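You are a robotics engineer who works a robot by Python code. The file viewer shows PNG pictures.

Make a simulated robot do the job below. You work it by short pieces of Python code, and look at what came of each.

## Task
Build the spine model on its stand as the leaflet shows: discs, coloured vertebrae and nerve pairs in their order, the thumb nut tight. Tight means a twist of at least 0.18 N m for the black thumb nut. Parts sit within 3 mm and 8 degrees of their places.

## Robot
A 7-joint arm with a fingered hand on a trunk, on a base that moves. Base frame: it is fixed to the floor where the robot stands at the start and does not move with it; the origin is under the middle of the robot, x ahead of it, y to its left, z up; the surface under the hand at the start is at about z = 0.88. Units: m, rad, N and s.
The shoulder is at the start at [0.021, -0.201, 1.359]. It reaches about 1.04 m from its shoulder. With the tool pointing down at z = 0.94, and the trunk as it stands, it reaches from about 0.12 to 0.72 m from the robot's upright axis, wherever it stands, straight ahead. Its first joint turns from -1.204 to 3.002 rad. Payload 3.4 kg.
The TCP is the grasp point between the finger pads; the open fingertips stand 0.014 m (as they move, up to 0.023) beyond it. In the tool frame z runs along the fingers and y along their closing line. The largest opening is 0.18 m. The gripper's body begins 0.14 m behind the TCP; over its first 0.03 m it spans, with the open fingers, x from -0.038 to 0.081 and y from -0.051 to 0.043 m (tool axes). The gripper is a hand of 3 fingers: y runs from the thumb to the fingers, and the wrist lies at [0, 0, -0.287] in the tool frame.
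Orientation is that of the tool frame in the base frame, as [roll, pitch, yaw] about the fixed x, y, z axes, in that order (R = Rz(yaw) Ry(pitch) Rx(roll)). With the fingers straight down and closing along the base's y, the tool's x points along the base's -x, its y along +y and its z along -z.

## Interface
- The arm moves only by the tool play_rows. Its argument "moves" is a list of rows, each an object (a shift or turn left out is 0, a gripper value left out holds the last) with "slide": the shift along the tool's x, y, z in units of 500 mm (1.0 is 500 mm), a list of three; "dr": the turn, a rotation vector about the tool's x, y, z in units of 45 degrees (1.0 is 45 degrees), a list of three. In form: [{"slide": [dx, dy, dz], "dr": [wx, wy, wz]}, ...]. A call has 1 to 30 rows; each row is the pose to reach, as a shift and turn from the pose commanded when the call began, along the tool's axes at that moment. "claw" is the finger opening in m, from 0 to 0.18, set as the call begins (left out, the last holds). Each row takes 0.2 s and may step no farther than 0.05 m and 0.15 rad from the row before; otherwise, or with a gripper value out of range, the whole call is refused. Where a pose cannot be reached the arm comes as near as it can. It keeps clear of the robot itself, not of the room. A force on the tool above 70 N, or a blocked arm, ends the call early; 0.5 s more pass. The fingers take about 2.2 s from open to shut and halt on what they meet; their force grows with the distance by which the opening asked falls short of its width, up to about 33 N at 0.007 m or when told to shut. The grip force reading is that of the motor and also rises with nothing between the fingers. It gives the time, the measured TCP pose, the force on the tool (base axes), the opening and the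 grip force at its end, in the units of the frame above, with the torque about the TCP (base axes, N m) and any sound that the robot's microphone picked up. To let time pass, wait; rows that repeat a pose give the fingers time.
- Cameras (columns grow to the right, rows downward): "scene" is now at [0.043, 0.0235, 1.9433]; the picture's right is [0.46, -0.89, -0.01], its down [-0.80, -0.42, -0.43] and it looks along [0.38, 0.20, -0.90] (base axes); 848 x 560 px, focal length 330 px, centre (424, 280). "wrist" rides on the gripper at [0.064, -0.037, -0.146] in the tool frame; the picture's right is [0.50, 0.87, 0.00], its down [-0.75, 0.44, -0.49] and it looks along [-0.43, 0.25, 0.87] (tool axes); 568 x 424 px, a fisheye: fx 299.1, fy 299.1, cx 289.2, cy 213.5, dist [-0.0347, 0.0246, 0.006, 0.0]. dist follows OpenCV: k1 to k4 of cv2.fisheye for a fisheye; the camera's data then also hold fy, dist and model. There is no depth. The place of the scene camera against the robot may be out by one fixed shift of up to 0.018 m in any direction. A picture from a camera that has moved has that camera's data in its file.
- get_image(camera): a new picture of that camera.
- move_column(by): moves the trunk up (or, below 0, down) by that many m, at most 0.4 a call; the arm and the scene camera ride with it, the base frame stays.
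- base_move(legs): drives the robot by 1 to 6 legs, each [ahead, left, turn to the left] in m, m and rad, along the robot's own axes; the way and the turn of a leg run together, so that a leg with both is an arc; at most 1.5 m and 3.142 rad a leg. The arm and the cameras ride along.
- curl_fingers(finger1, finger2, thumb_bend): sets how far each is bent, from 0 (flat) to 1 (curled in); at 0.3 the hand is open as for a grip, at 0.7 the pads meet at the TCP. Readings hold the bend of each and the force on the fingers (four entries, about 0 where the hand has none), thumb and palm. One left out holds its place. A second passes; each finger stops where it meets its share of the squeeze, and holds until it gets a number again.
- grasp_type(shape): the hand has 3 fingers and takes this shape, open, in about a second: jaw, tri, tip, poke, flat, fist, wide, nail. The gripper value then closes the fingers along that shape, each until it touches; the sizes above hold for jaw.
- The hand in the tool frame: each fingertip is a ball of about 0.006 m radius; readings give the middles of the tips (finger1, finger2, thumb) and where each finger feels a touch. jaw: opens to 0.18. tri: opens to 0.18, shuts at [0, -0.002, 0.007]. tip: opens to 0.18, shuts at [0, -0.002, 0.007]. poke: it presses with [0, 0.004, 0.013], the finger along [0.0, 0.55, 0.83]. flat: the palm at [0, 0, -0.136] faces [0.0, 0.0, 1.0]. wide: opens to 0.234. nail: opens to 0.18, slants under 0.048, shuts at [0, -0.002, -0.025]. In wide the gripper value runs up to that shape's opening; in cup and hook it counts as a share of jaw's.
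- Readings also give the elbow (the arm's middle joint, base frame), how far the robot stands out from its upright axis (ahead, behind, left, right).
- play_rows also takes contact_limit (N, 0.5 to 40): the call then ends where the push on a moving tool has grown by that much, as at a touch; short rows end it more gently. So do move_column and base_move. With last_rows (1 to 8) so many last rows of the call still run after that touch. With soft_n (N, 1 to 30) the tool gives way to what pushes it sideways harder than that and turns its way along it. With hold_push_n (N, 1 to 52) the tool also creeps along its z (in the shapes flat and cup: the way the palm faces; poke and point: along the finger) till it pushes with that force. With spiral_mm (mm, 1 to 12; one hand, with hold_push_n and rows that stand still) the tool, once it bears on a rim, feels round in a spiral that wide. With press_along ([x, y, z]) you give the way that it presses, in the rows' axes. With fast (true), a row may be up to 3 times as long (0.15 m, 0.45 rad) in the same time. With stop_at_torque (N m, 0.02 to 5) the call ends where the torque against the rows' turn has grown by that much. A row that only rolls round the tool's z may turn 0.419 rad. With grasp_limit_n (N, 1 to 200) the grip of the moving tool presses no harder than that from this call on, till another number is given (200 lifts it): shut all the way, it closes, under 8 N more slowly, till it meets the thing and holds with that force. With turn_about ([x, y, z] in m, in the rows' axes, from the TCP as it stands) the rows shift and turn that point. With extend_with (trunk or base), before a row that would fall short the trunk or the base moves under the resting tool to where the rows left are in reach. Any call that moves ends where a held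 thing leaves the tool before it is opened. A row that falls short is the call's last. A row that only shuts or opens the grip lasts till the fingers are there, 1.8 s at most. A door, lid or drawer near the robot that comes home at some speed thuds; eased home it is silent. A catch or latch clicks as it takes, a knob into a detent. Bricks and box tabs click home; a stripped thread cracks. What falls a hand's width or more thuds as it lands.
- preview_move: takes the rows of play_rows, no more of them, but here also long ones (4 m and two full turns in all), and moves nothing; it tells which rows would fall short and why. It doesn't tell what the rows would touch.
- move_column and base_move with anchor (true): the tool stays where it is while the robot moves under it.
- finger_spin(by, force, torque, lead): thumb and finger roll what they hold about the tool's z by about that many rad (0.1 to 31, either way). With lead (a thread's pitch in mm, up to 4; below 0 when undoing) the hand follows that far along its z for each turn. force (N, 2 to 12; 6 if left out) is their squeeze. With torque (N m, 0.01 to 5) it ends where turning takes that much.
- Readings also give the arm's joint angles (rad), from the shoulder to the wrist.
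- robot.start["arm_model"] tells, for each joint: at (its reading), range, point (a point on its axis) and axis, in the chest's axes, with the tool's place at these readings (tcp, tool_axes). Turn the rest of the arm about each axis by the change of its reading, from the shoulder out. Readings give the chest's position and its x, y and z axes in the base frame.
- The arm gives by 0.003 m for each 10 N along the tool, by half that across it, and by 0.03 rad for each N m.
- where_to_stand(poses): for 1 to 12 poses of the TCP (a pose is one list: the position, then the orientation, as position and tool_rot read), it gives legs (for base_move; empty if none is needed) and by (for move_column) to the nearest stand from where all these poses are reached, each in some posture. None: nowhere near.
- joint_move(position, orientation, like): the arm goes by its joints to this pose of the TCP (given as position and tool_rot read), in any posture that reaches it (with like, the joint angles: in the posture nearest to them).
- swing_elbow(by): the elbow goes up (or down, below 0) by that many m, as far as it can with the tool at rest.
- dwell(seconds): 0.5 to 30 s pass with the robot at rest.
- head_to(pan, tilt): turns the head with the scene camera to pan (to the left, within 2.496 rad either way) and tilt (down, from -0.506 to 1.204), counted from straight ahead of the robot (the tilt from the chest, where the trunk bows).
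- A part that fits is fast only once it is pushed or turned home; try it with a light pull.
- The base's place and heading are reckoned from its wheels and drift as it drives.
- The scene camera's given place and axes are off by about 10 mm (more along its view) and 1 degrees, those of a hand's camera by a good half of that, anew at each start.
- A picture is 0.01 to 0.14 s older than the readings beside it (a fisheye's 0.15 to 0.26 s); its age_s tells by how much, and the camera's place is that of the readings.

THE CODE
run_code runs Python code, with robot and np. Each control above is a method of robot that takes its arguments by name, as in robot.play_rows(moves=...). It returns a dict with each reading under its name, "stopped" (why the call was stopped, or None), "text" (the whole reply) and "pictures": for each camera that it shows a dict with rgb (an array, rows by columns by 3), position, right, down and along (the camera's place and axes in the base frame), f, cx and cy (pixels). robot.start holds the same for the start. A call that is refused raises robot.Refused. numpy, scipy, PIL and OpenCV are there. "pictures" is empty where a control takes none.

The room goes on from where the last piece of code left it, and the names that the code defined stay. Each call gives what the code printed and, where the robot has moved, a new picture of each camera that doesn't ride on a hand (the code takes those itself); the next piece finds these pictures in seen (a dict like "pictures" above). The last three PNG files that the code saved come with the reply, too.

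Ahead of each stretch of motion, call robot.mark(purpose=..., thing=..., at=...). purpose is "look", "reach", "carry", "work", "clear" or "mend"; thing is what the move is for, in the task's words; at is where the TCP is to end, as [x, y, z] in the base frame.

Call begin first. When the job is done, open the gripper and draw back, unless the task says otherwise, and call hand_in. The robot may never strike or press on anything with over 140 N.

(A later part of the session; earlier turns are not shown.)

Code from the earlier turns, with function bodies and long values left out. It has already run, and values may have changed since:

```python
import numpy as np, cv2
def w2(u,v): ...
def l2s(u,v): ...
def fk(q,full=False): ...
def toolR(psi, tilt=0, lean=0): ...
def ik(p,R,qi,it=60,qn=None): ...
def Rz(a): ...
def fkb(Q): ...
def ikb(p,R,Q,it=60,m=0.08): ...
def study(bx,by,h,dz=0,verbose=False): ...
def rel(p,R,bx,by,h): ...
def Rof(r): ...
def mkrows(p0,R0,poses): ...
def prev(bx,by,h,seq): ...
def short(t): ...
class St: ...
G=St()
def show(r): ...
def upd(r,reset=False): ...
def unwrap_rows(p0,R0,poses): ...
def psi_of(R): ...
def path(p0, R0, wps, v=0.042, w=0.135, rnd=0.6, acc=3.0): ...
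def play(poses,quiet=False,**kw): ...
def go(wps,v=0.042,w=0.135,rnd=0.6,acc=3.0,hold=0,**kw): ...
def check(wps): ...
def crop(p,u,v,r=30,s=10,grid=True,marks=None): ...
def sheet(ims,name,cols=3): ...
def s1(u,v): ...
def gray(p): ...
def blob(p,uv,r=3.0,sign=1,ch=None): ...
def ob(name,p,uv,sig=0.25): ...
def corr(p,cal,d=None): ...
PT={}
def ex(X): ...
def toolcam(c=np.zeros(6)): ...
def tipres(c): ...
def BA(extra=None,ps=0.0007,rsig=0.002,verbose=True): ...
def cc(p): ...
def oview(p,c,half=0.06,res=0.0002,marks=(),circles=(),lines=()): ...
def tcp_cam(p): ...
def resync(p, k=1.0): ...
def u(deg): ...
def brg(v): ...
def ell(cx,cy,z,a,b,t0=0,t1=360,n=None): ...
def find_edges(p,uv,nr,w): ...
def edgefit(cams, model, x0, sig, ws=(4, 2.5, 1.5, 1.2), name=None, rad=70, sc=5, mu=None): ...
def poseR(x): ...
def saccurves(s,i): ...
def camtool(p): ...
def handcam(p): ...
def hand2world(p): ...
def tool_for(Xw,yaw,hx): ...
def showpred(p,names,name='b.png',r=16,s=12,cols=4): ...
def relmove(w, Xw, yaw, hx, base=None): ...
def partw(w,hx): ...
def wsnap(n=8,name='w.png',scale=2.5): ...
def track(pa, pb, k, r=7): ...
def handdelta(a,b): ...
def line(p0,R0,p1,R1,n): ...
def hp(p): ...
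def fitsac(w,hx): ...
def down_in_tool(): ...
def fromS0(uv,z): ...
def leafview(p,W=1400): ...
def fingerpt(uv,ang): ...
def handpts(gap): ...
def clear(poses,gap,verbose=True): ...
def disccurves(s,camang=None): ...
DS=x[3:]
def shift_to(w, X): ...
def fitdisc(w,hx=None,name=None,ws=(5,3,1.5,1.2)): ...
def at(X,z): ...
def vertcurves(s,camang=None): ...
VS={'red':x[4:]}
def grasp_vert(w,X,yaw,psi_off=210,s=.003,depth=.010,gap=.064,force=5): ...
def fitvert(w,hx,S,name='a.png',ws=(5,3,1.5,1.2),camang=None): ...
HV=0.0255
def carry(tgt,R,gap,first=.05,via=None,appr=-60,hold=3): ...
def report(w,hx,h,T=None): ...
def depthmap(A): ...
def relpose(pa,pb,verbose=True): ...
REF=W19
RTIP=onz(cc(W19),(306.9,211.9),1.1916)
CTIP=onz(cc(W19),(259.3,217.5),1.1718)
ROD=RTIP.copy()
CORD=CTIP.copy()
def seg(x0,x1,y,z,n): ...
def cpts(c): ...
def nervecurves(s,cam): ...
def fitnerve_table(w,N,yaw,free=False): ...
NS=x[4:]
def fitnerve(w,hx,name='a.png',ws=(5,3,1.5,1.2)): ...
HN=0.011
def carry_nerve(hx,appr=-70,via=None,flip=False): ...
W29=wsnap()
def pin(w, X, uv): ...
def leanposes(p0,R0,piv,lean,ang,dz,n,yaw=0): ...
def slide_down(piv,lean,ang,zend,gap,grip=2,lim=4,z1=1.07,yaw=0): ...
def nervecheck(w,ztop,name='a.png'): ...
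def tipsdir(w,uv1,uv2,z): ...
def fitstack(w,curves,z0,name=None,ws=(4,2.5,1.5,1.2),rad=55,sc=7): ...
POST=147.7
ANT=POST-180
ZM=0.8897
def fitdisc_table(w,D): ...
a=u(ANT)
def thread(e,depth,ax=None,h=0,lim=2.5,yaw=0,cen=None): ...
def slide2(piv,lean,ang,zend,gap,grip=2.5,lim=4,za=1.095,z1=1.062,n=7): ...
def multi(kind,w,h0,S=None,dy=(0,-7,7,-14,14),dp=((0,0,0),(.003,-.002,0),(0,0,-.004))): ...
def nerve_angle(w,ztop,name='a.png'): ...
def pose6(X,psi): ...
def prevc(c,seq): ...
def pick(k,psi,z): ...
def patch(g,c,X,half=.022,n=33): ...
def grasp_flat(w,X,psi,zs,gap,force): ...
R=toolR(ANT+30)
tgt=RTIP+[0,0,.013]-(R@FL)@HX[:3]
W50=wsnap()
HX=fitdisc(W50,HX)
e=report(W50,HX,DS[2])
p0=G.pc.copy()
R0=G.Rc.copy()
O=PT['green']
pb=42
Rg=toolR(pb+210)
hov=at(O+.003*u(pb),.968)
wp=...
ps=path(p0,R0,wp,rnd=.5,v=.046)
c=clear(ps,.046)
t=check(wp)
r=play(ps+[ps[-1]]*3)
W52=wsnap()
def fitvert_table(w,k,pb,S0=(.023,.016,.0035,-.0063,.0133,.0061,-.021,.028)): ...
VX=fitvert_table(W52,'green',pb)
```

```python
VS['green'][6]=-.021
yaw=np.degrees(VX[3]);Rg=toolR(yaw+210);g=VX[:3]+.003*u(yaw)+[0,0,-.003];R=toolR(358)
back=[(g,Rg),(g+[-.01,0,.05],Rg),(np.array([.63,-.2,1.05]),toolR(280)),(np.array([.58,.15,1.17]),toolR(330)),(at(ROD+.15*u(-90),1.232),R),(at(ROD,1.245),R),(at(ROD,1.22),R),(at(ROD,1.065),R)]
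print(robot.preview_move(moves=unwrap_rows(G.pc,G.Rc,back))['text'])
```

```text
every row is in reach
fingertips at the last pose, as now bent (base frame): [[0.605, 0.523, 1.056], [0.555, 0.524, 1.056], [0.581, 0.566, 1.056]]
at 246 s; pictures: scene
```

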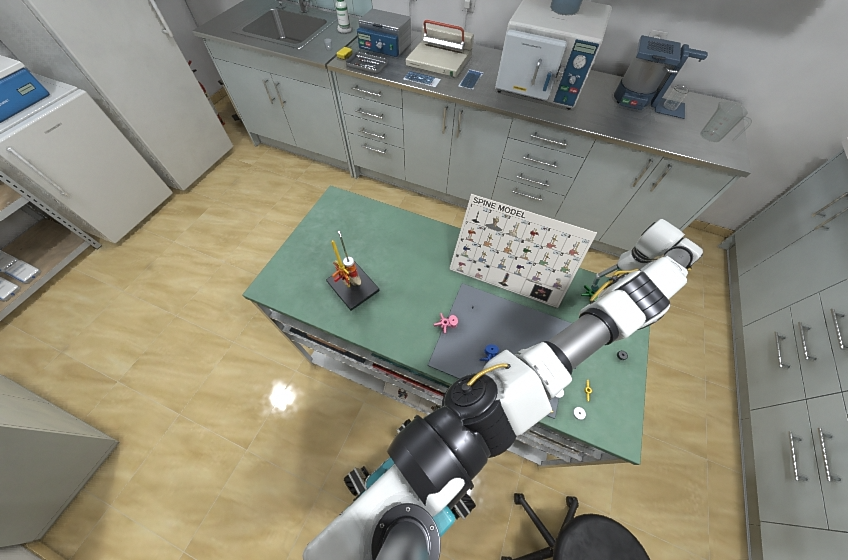

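```python
r=grasp_vert(W52,VX[:3],yaw,gap=.06,depth=.011,force=6)
W53=wsnap(); HX=multi('v',W53,np.r_[.002*u(-30)[:2],.004,0,0,np.radians(150)],VS['green'])
```

```text
t 247.4 p [0.7856, -0.3249, 0.9017] psi 248.7 z [-1.5e-03  6.0e-04 -1.0e+00] F [0.7, 0.1, 0.2] T [0.02, 0.0, 0.0] gap 0.0577 0.0 stop None
t 249.0 p [0.7855, -0.3251, 0.9013] psi 248.7 z [-1.5e-03  6.0e-04 -1.0e+00] F [0.0, -0.1, -0.7] T [0.01, -0.01, 0.01] gap 0.0327 5.9 stop None
[5.8, 5.1, 0.0, 0.0, 4.9, 0.0] [[0.0213, 0.0113, 0.0076], [-0.0201, 0.0106, 0.0072], [0.0, -0.0209, 0.007]] [[0.0168, 0.0109, 0.0068], [-0.0156, 0.0098, 0.007], [0.0015, -0.0177, 0.0066]]
vert [ 2.3 -3.1  6.1] [  1.1   0.4 146.9] [0.2 0.2 0.1] [(np.float64(0.94), 0.19)]
at 249 s; pictures: scene, w.png, a.png
```

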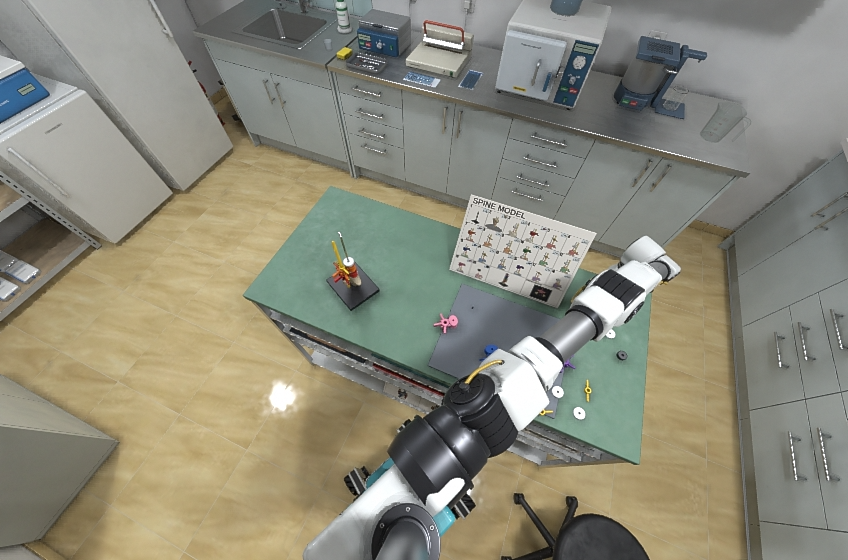

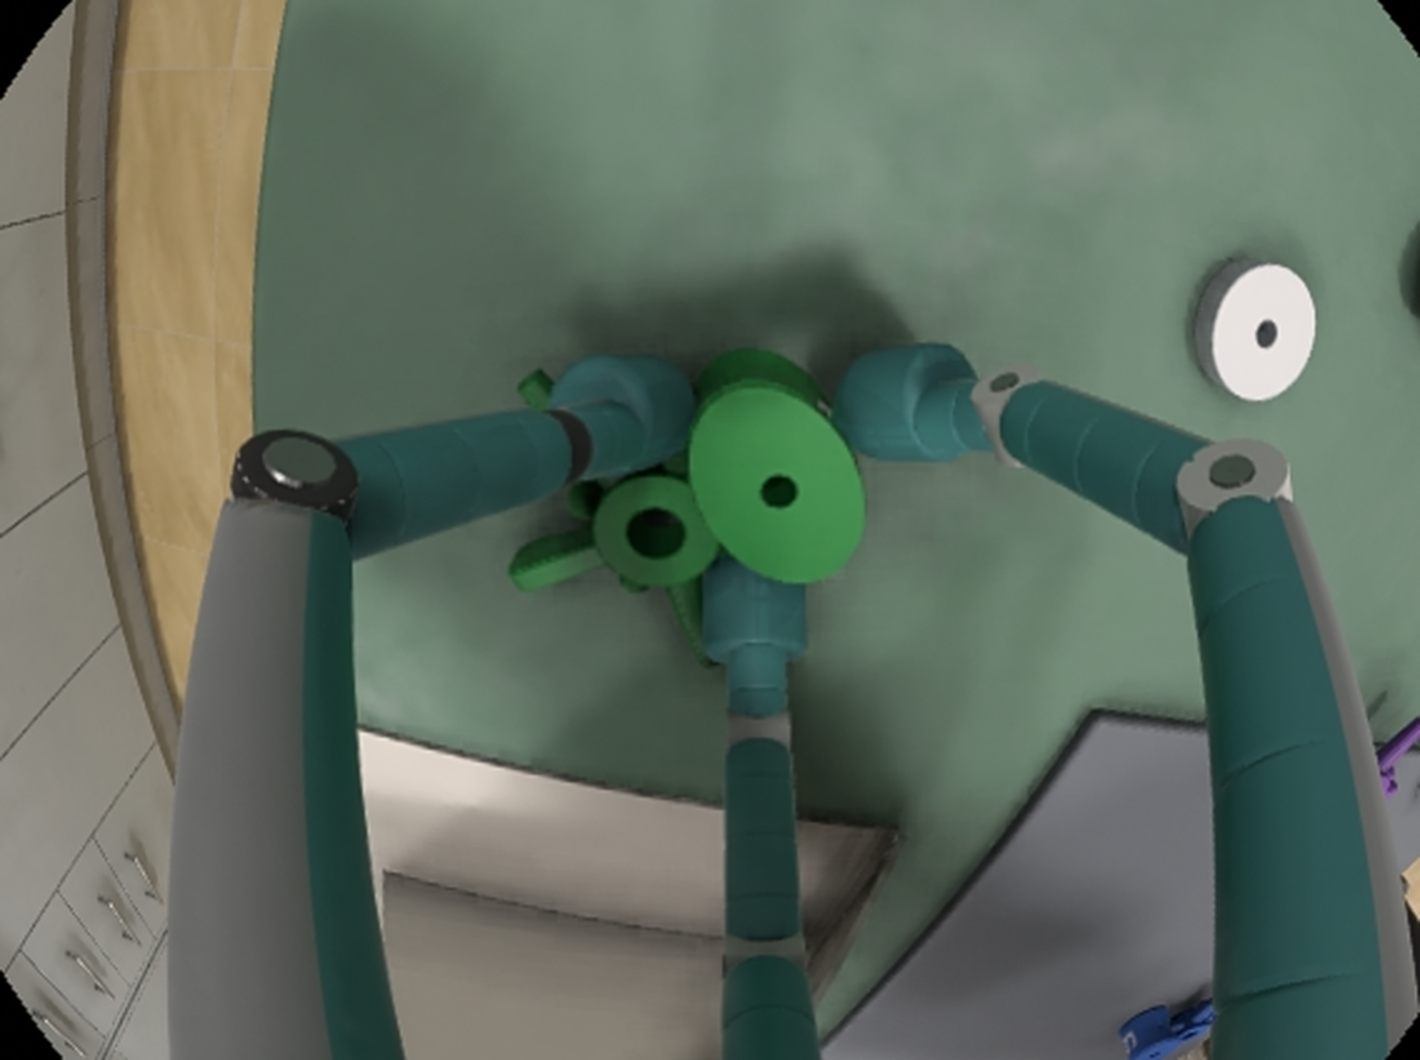

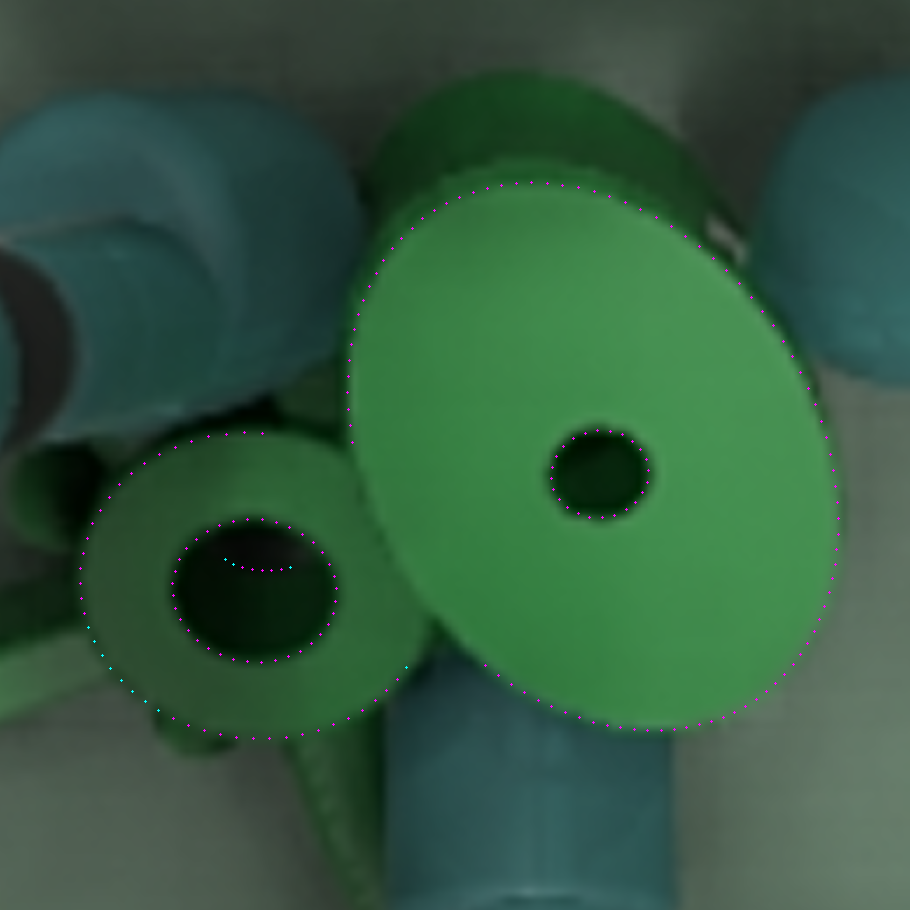

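```python
tgt,R=tool_for(RTIP+[0,0,HV+.009],POST,np.r_[HX[:3],0,0,HX[5]])
robot.mark(purpose='carry',thing='green vertebra (L3)',at=[float(ROD[0]),float(ROD[1]),1.063])
r=carry(tgt,R,.034,first=.04,appr=-90,via=[(np.array([.64,-.24,1.02]),toolR(272)),(np.array([.58,.12,1.16]),toolR(328))])
print(r['joint angles'],r['elbow'])
W54=wsnap(); HX=multi('v',W54,HX,VS['green']); relpose(REF,W54); e=report(W54,HX,HV)
```

```text
clear {'rod': 0.022, 'cord': 0.041, 'leaf': 0.041, 'table': 0.018}
every row is in reach 28
t 255.4 p [0.5774, 0.5392, 1.2183] psi 0.7 z [-0.005  -0.0017 -1.    ] F [-0.1, 0.2, 0.2] T [-0.04, 0.01, 0.02] gap 0.0311 6.5 stop None
[-0.906, 2.56, 0.637, 1.101, -0.85, 1.415, -0.374] [0.4823, 0.1914, 1.5442]
vert [ 3.7 -3.4  6.4] [  0.7   0.4 147.6] [0.2 0.2 0.1] [(np.float64(0.86), 0.23)]
relpose n 78 66 med 0.54 0.61 d [-2.  -0.4  2.1 -0.7  0.7 -0.2] sd [0.4  0.36 0.14 0.19 0.25 0.14]
offset [ 0.12 -1.4   8.8 ] axis [ 0.011 -0.01   1.   ] yaw 148.3 hand-cmd [-1.  -1.3 -0.5]
at 255 s; pictures: scene, w.png, a.png
```

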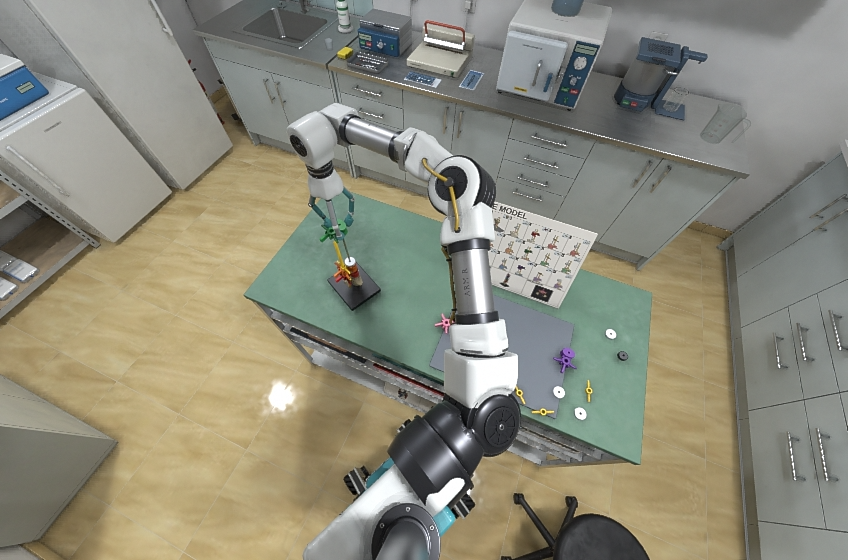

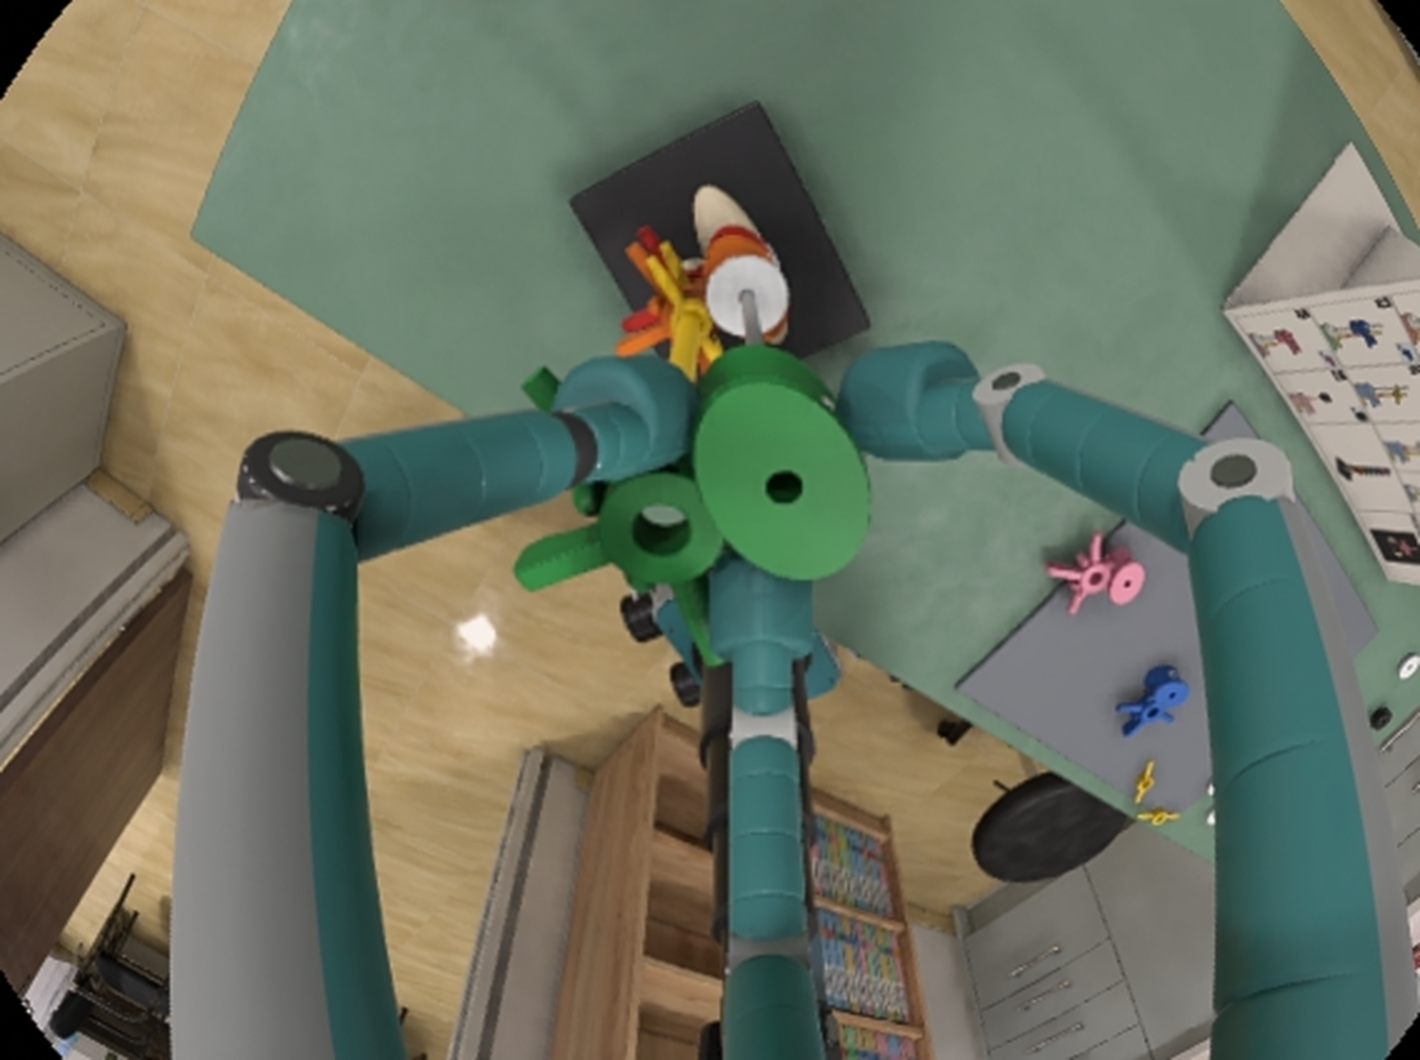

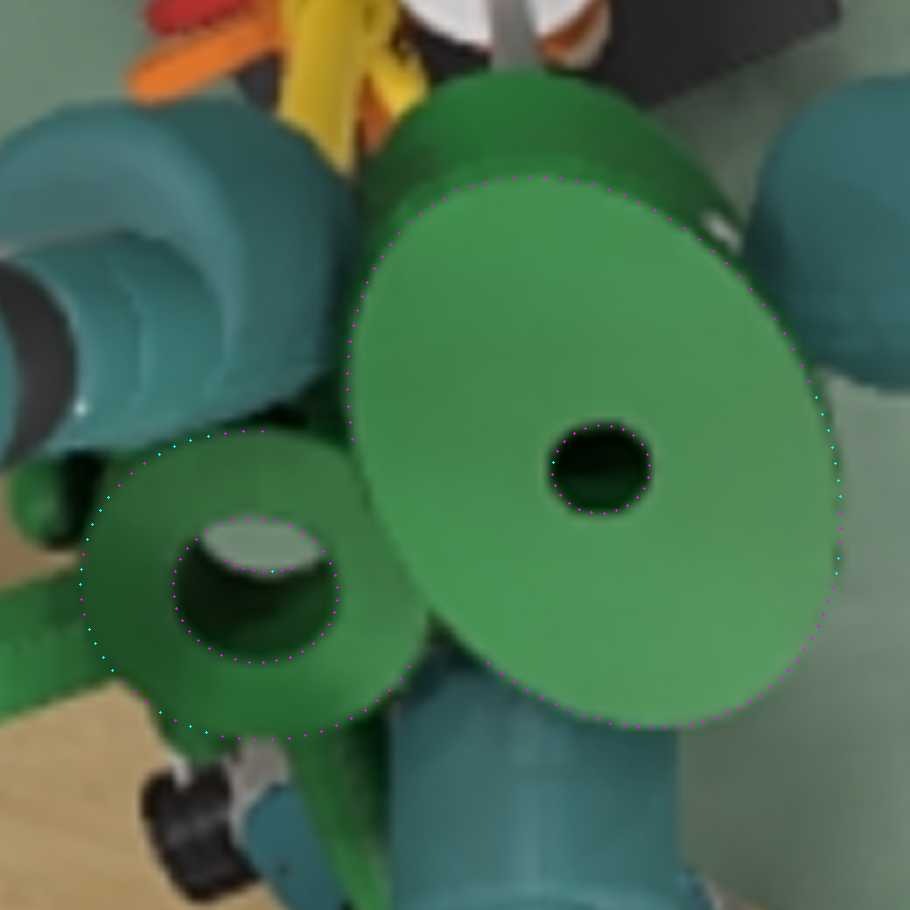

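```python
Xp,Rp=partw(W54,HX)
r=thread(e,.045,ax=Rp[:,2],h=HV)
def down(zend,lim=3.5,grip=None,dxy=(0,0)):
    p0=G.pc.copy();D=p0[2]-zend;zs=list(np.arange(.012,D-.012,.012))+[z for z in (D-.009,D-.006,D-.004,D-.002,D) if z>0]
    kw={} if grip is None else dict(grasp_limit_n=grip)
    r=play([(p0+[dxy[0]*z/D,dxy[1]*z/D,-z],G.Rc) for z in zs],contact_limit=lim,**kw);print(r['finger forces']);return r
if not r['stopped']: r=down(1.058,grip=4)
W55=wsnap()
```

```text
t 258.6 p [0.5767, 0.5418, 1.1668] psi 0.7 z [-0.005  -0.0017 -1.    ] F [-1.2, 0.1, -0.5] T [-0.01, 0.0, 0.0] gap 0.0314 6.0 stop None
t 263.8 p [0.5767, 0.5414, 1.0599] psi 0.7 z [-5.e-03 -7.e-04 -1.e+00] F [0.4, -1.6, 2.0] T [-0.01, 0.0, 0.02] gap 0.0332 4.1 stop None
[5.3, 3.6, 0.0, 0.0, 2.6, 0.0]
at 264 s; pictures: scene, w.png
```

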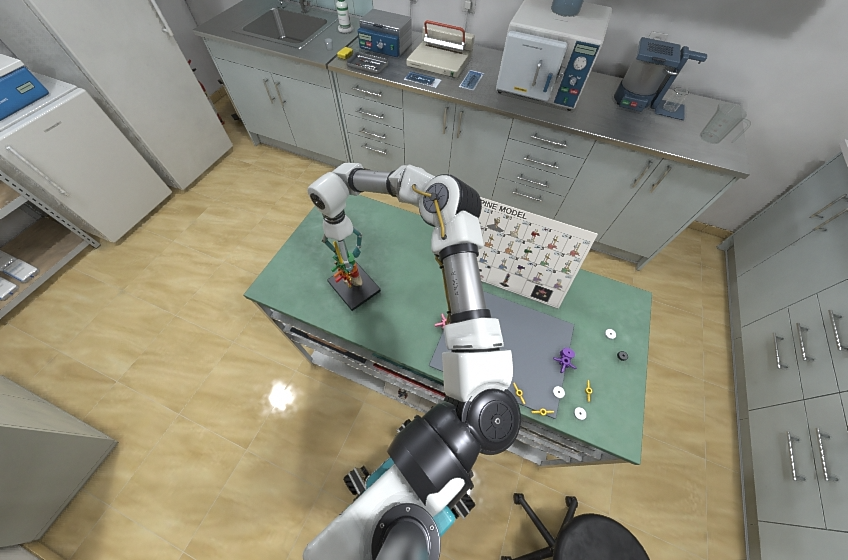

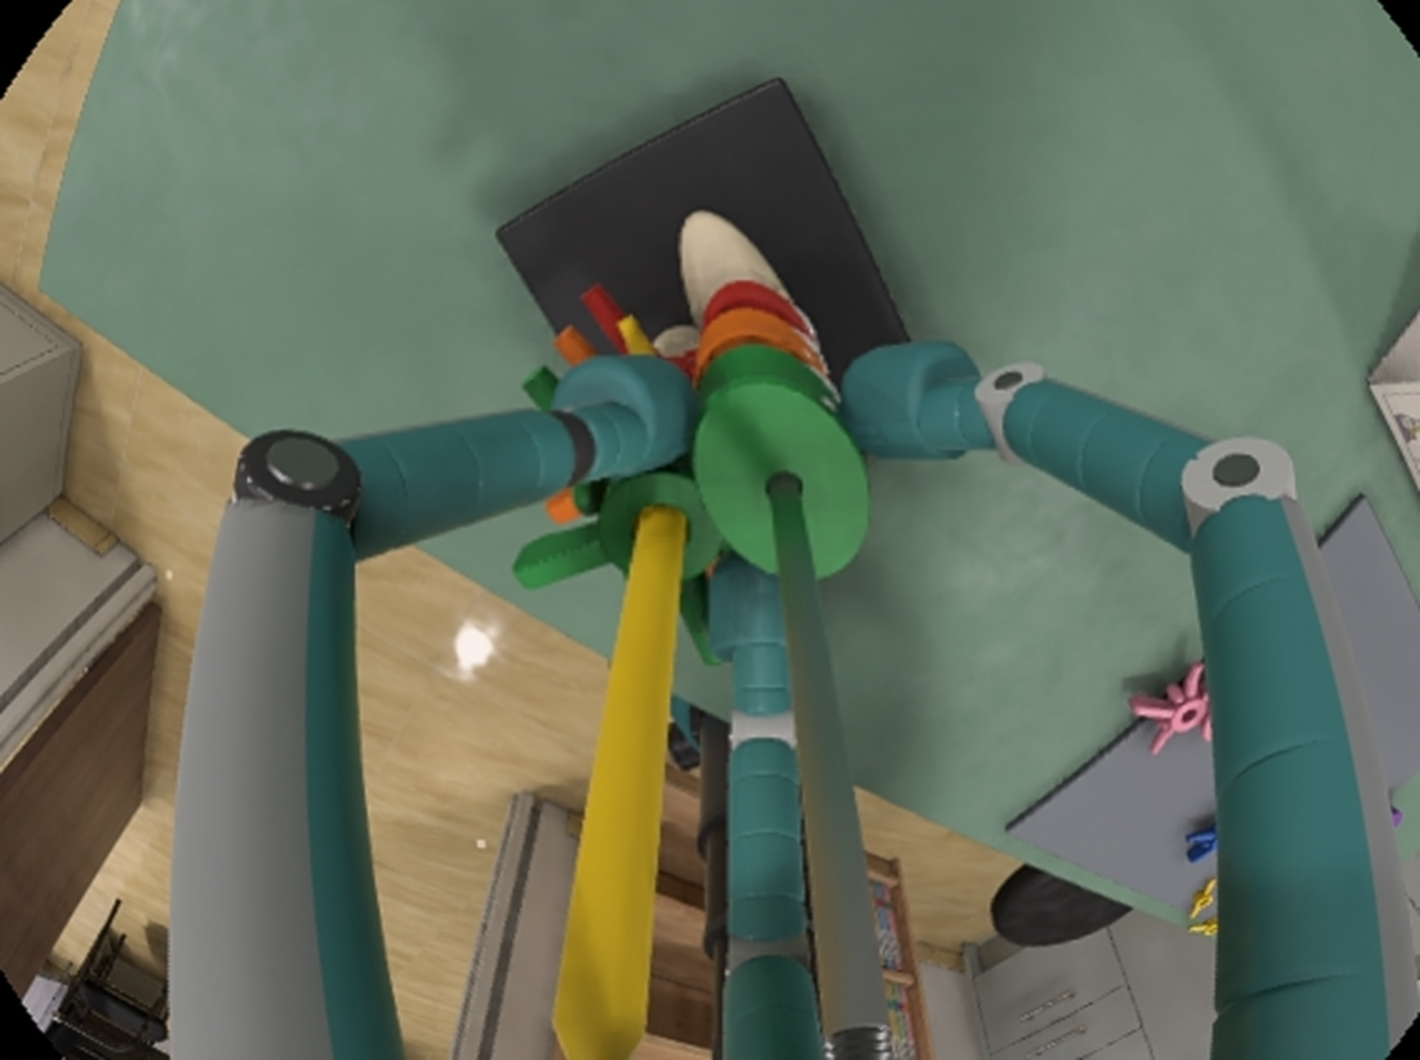

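```python
p0=G.pc.copy();R0=G.Rc.copy()
N=PT['n3'];Rg=toolR(400);hov=at(N,.938)
wp=[(p0+[0,0,.028],R0),(p0+[0,0,.045]+.075*a,R0),(np.array([.61,.33,1.09]),toolR(368)),(np.array([.47,0.0,.99]),toolR(394)),(hov+[0.005,0.005,.015],Rg),(hov,Rg)]
ps=path(p0,R0,wp,rnd=.4,v=.045);print(len(ps));c=clear(ps,.054)
Rc=toolR(418);t=check(wp+[(at(N,.902),Rg),(at(N,.95),Rg),(at(ROD+.15*u(-100),1.215),Rc),(at(CORD,1.225),Rc),(at(CORD,1.07),Rc)]);print(t);assert c>0 and t.startswith('every')
robot.mark(purpose='clear',thing='green vertebra (L3)',at=[float(v) for v in wp[1][0]])
r=play([(G.pc,G.Rc)]*2,claw=.054); print(r['finger forces'])
robot.mark(purpose='reach',thing='nerve pair 3',at=[float(N[0]),float(N[1]),.903])
r=play(ps+[ps[-1]]*3);print(r['joint angles'],r['elbow'])
W56=wsnap()
def nerve_table(w,N,yaw):
    c=cc(w);out=[]
    m=lambda x,i:(Rz(x[3]),x[:3],nervecurves(NS,Rz(-x[3])@(c['position']-x[:3])))
    for d in (0,-8,8,-16,16):
      for dx in ([0,0,0],[.003,0,0],[-.003,0,0],[0,.003,0],[0,-.003,0]):
        x,sdv,info=edgefit([c],m,np.r_[N+dx,np.radians(yaw+d)],[.003,.003,.0003,.07],ws=(5,3,1.5,1.2),name='tmp.png',rad=55,sc=8);out.append((info[0][0],x,G.ims[0]))
        if info[0][0]>.85: break
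      if info[0][0]>.85: break
    q,x,im=max(out,key=lambda o:o[0]);sheet([im],'tmp.png',1);print('nerve',x[:3].round(4),np.degrees(x[3]).round(1),q,len(out));return x
NX=nerve_table(W56,at(N,ZM+.0107),40)
```

```text
21
clear {'rod': 0.012, 'cord': 0.017, 'leaf': 0.202, 'table': 0.043}
every row is in reach
t 265.1 p [0.5759, 0.5412, 1.0587] psi 0.7 z [-0.005  -0.0017 -1.    ] F [-0.5, 0.4, 0.1] T [-0.03, -0.01, -0.04] gap 0.0537 0.1 stop None
[0.0, 0.1, 0.1, 0.1, 0.0, 0.0]
t 271.0 p [0.3696, -0.1032, 0.9381] psi 40.2 z [ 1.1e-03  2.0e-04 -1.0e+00] F [-0.1, -0.3, 1.3] T [-0.01, 0.02, -0.01] gap 0.0537 0.0 stop None
[-1.082, 0.086, 1.29, 2.374, -2.077, 1.761, -1.925] [0.0465, -0.255, 1.175]
nerve [ 0.3693 -0.1041  0.9004] 38.7 0.97 1
at 271 s; pictures: scene, w.png, tmp.png
```

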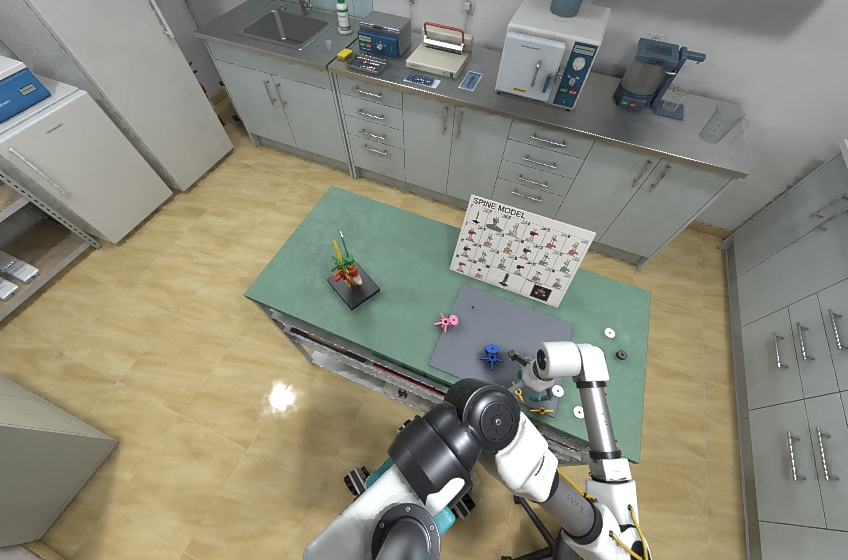

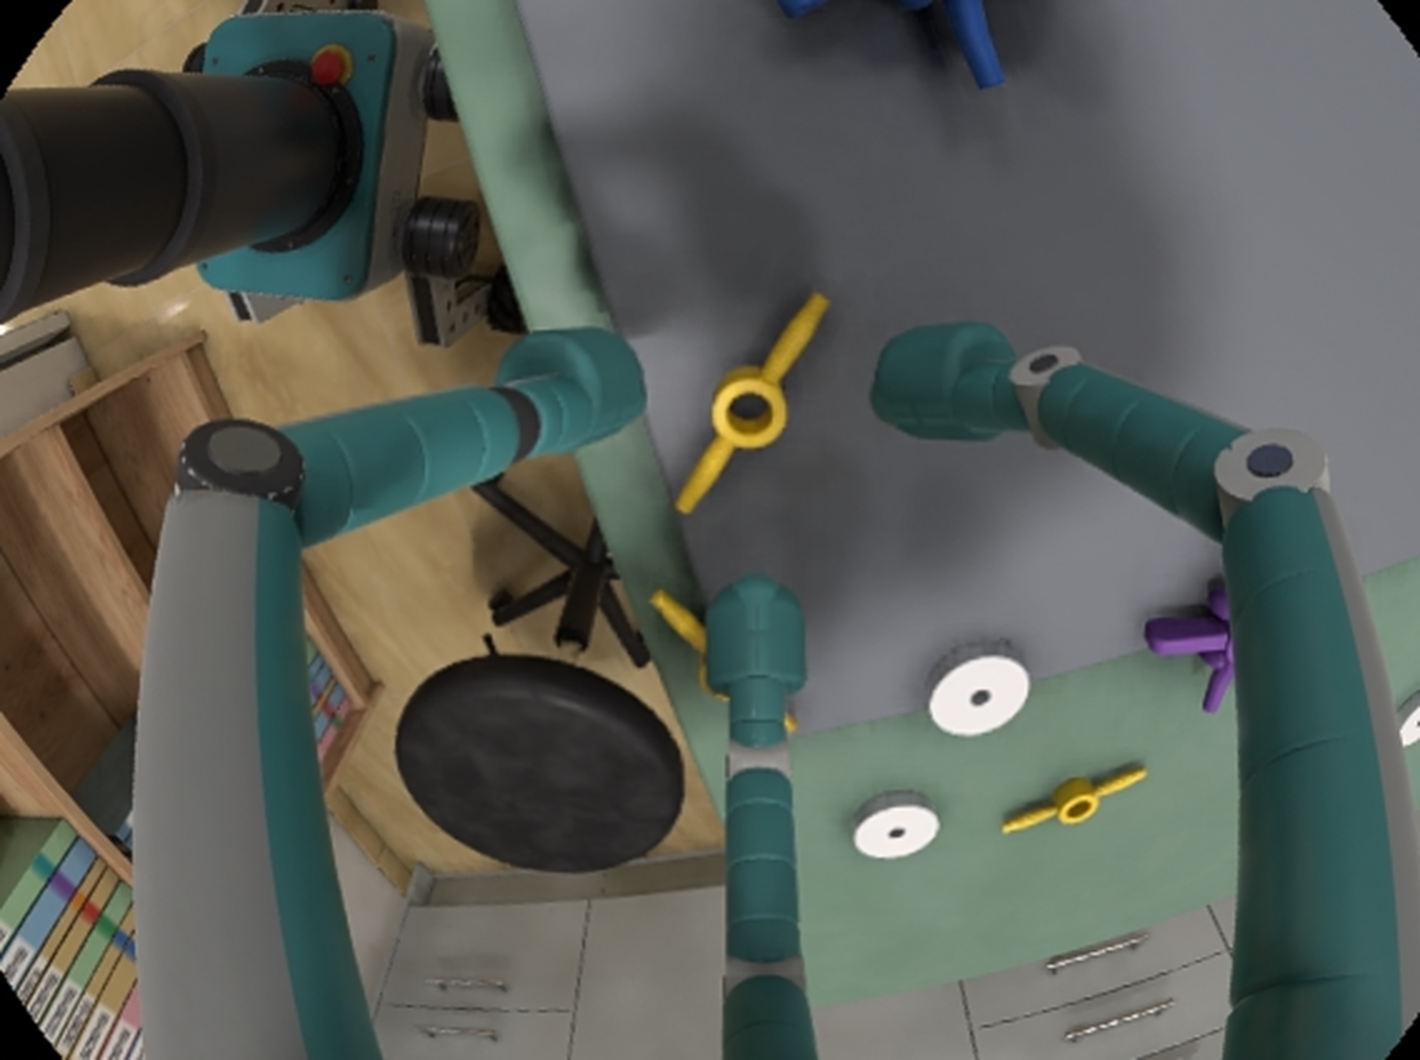

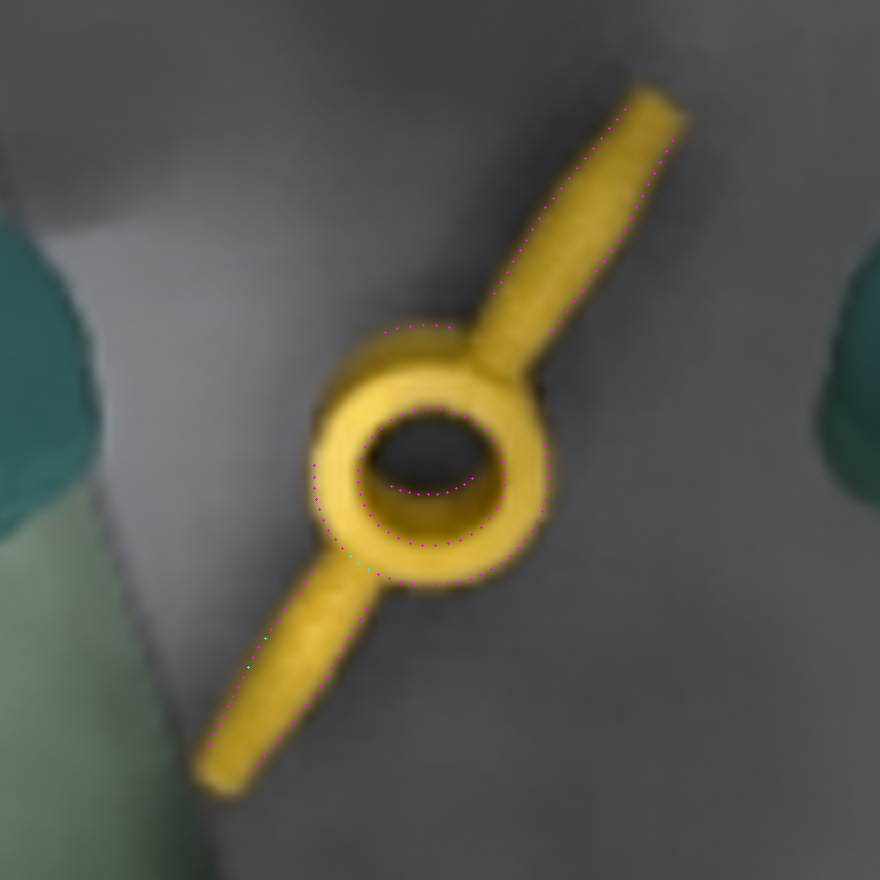

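```python
yaw=np.degrees(NX[3])
r=grasp_flat(W56,NX[:3]-.0005*u(yaw+90),yaw+360,ZM+.0012,.034,3)
W57=wsnap(); HX=multi('n',W57,np.array([0,0,-.003,0,0,0]))
```

```text
t 272.7 p [0.3689, -0.1034, 0.9021] psi 38.5 z [-0.001   0.0012 -1.    ] F [0.5, -0.1, 0.0] T [0.0, -0.04, 0.0] gap 0.0328 0.0 stop None
[0.0, 0.1, 0.0, 0.1, 0.0, 0.0]
t 274.1 p [0.369, -0.1033, 0.9019] psi 38.5 z [-0.001   0.0012 -1.    ] F [0.5, -0.8, 0.0] T [0.0, 0.03, 0.02] gap 0.0158 3.1 stop None
[3.2, 3.1, 0.0, 0.1, 3.5, 0.1] [[0.0108, 0.0057, 0.0074], [-0.0112, 0.007, 0.0066], [0.0006, -0.0148, 0.0069]] [[0.0077, 0.004, 0.0081], [-0.0081, 0.0045, 0.0068], [0.0016, -0.0099, 0.007]]
nerve [-0.8  0.7 -3.8] [1.2 0.4 0.5] [0.5 0.5 0.1] [(np.float64(0.86), 0.18)]
at 274 s; pictures: scene, w.png, a.png
```

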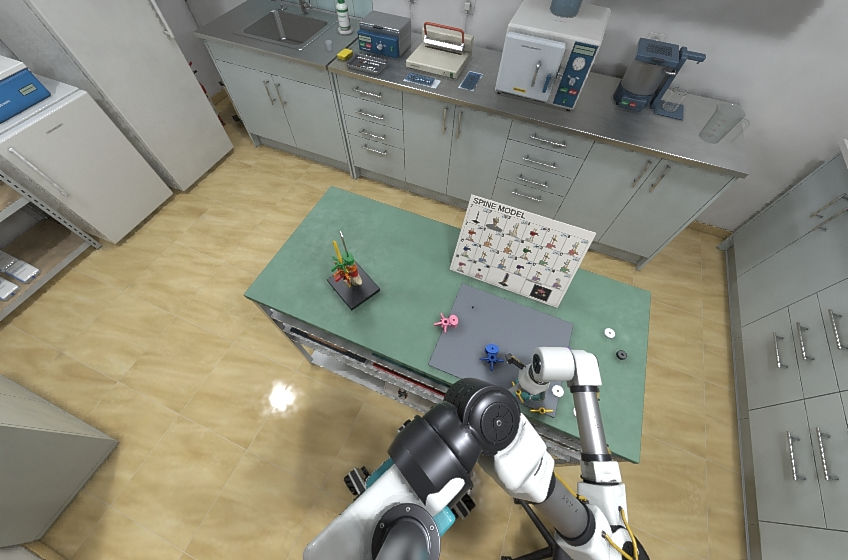

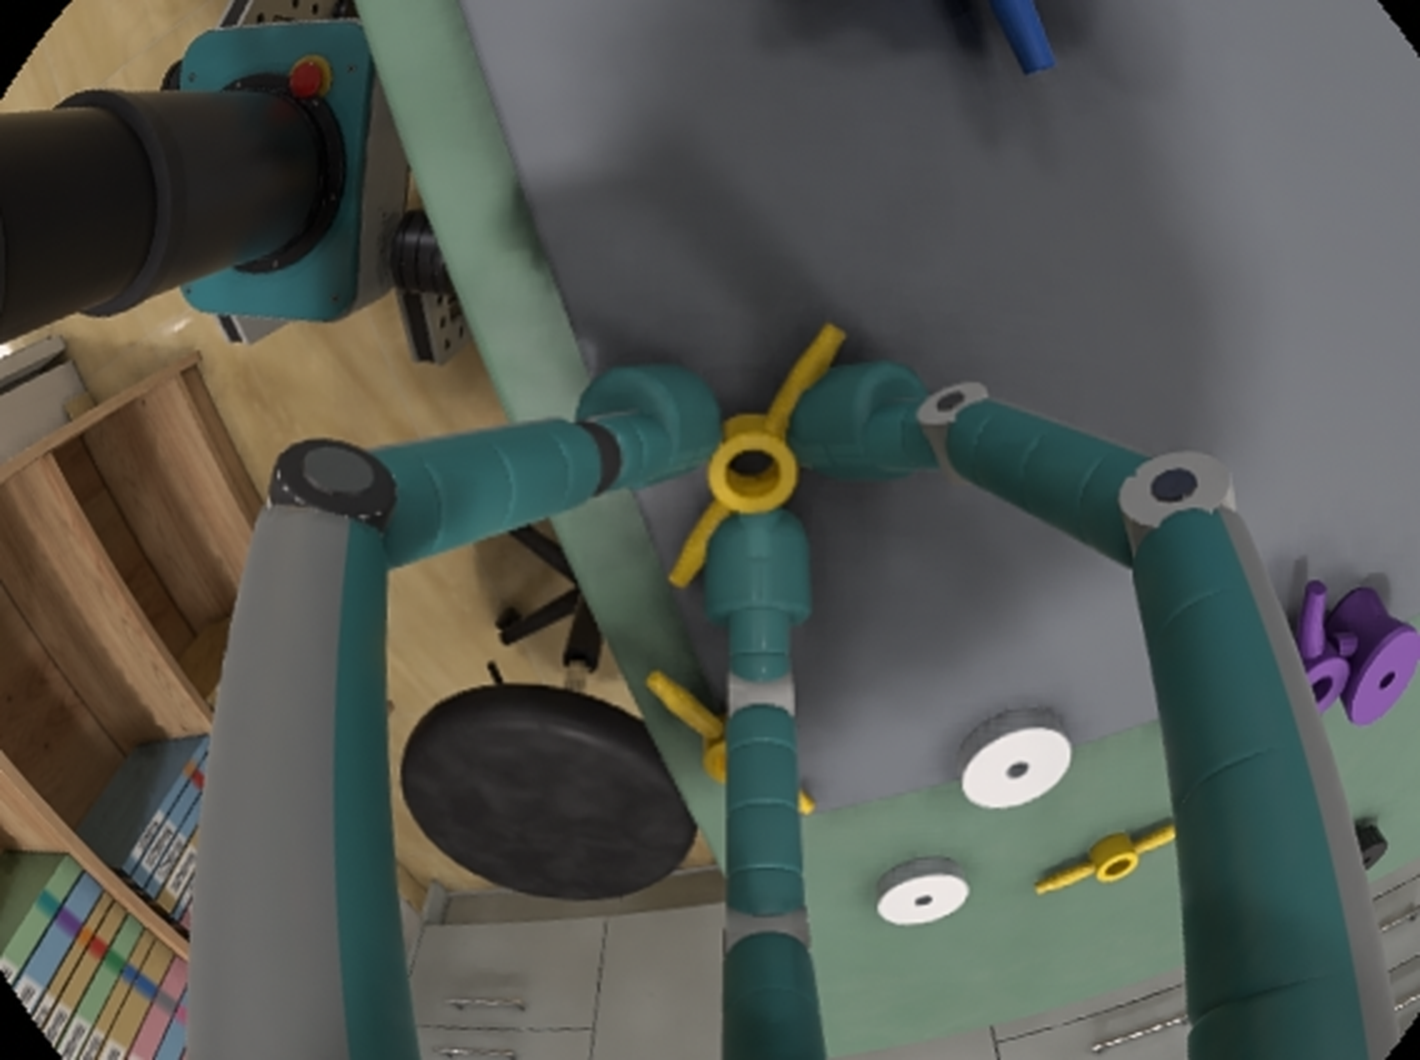

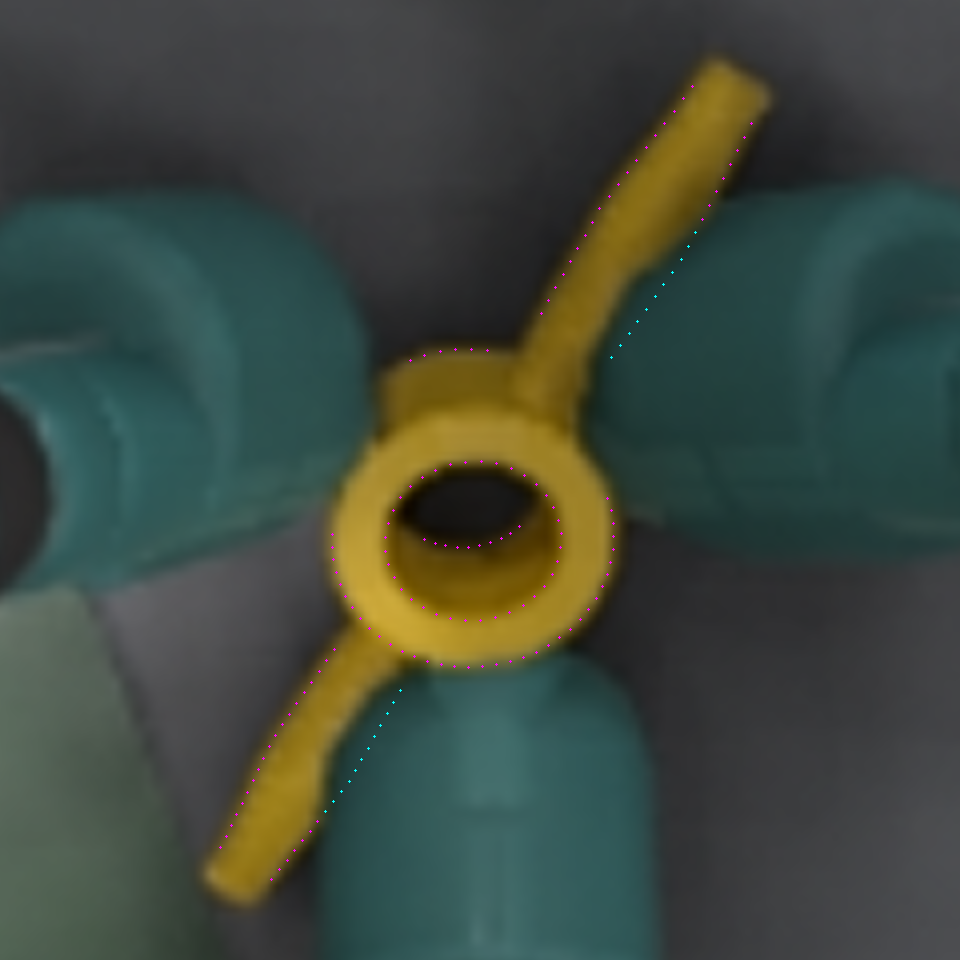

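```python
robot.mark(purpose='carry',thing='nerve pair 3',at=[float(CORD[0]),float(CORD[1]),1.075])
def carry_nerve(hx,appr=-100,via=None,first=.035):
    tgt,R=tool_for(CTIP+[0,0,HN+.004],POST-90,np.r_[hx[:3],0,0,hx[5]])
    p0=G.pc.copy();wp=[(p0+[0,0,first],G.Rc)]+(via or [])+[(at(ROD+.15*u(appr),1.205),R),(at(tgt+.025*u(appr),1.222),R),(at(tgt,1.212),R),(tgt,R)]
    ps=path(p0,G.Rc,wp,rnd=.35);c=clear(ps,.016);t=check(wp);print(t,len(ps));assert c>.004 and t.startswith('every')
    return play(ps+[ps[-1]]*3)
r=carry_nerve(HX,via=[(np.array([.47,0.0,1.0]),toolR(402))])
W58=wsnap(); HX=multi('n',W58,HX); relpose(W29,W58); e=report(W58,HX,HN,CTIP)
showpred(W58,['RT','CT'])
```

```text
clear {'rod': 0.012, 'cord': 0.01, 'leaf': 0.263, 'table': 0.018}
every row is in reach 22
t 280.1 p [0.5562, 0.5513, 1.1903] psi 57.2 z [-0.0028  0.0042 -1.    ] F [-0.2, 0.7, 0.5] T [0.02, -0.01, 0.0] gap 0.0158 3.3 stop None
nerve [-0.3  0.6 -2.7] [ 2.5  3.3 -1. ] [0.5 0.5 0.2] [(np.float64(0.81), 0.23)]
relpose n 114 66 med 0.45 0.61 d [-1.   1.3 -0.5  0.9  1.1 -1.8] sd [0.11 0.08 0.09 0.08 0.09 0.08]
offset [-1.11 -0.27  3.5 ] axis [0.072 0.023 0.997] yaw 56.3 hand-cmd [-0.6 -0.4 -1.6]
RT [348.7 217.3]; CT [301.1 178.6];
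at 280 s; pictures: scene, w.png, a.png, b.png
```

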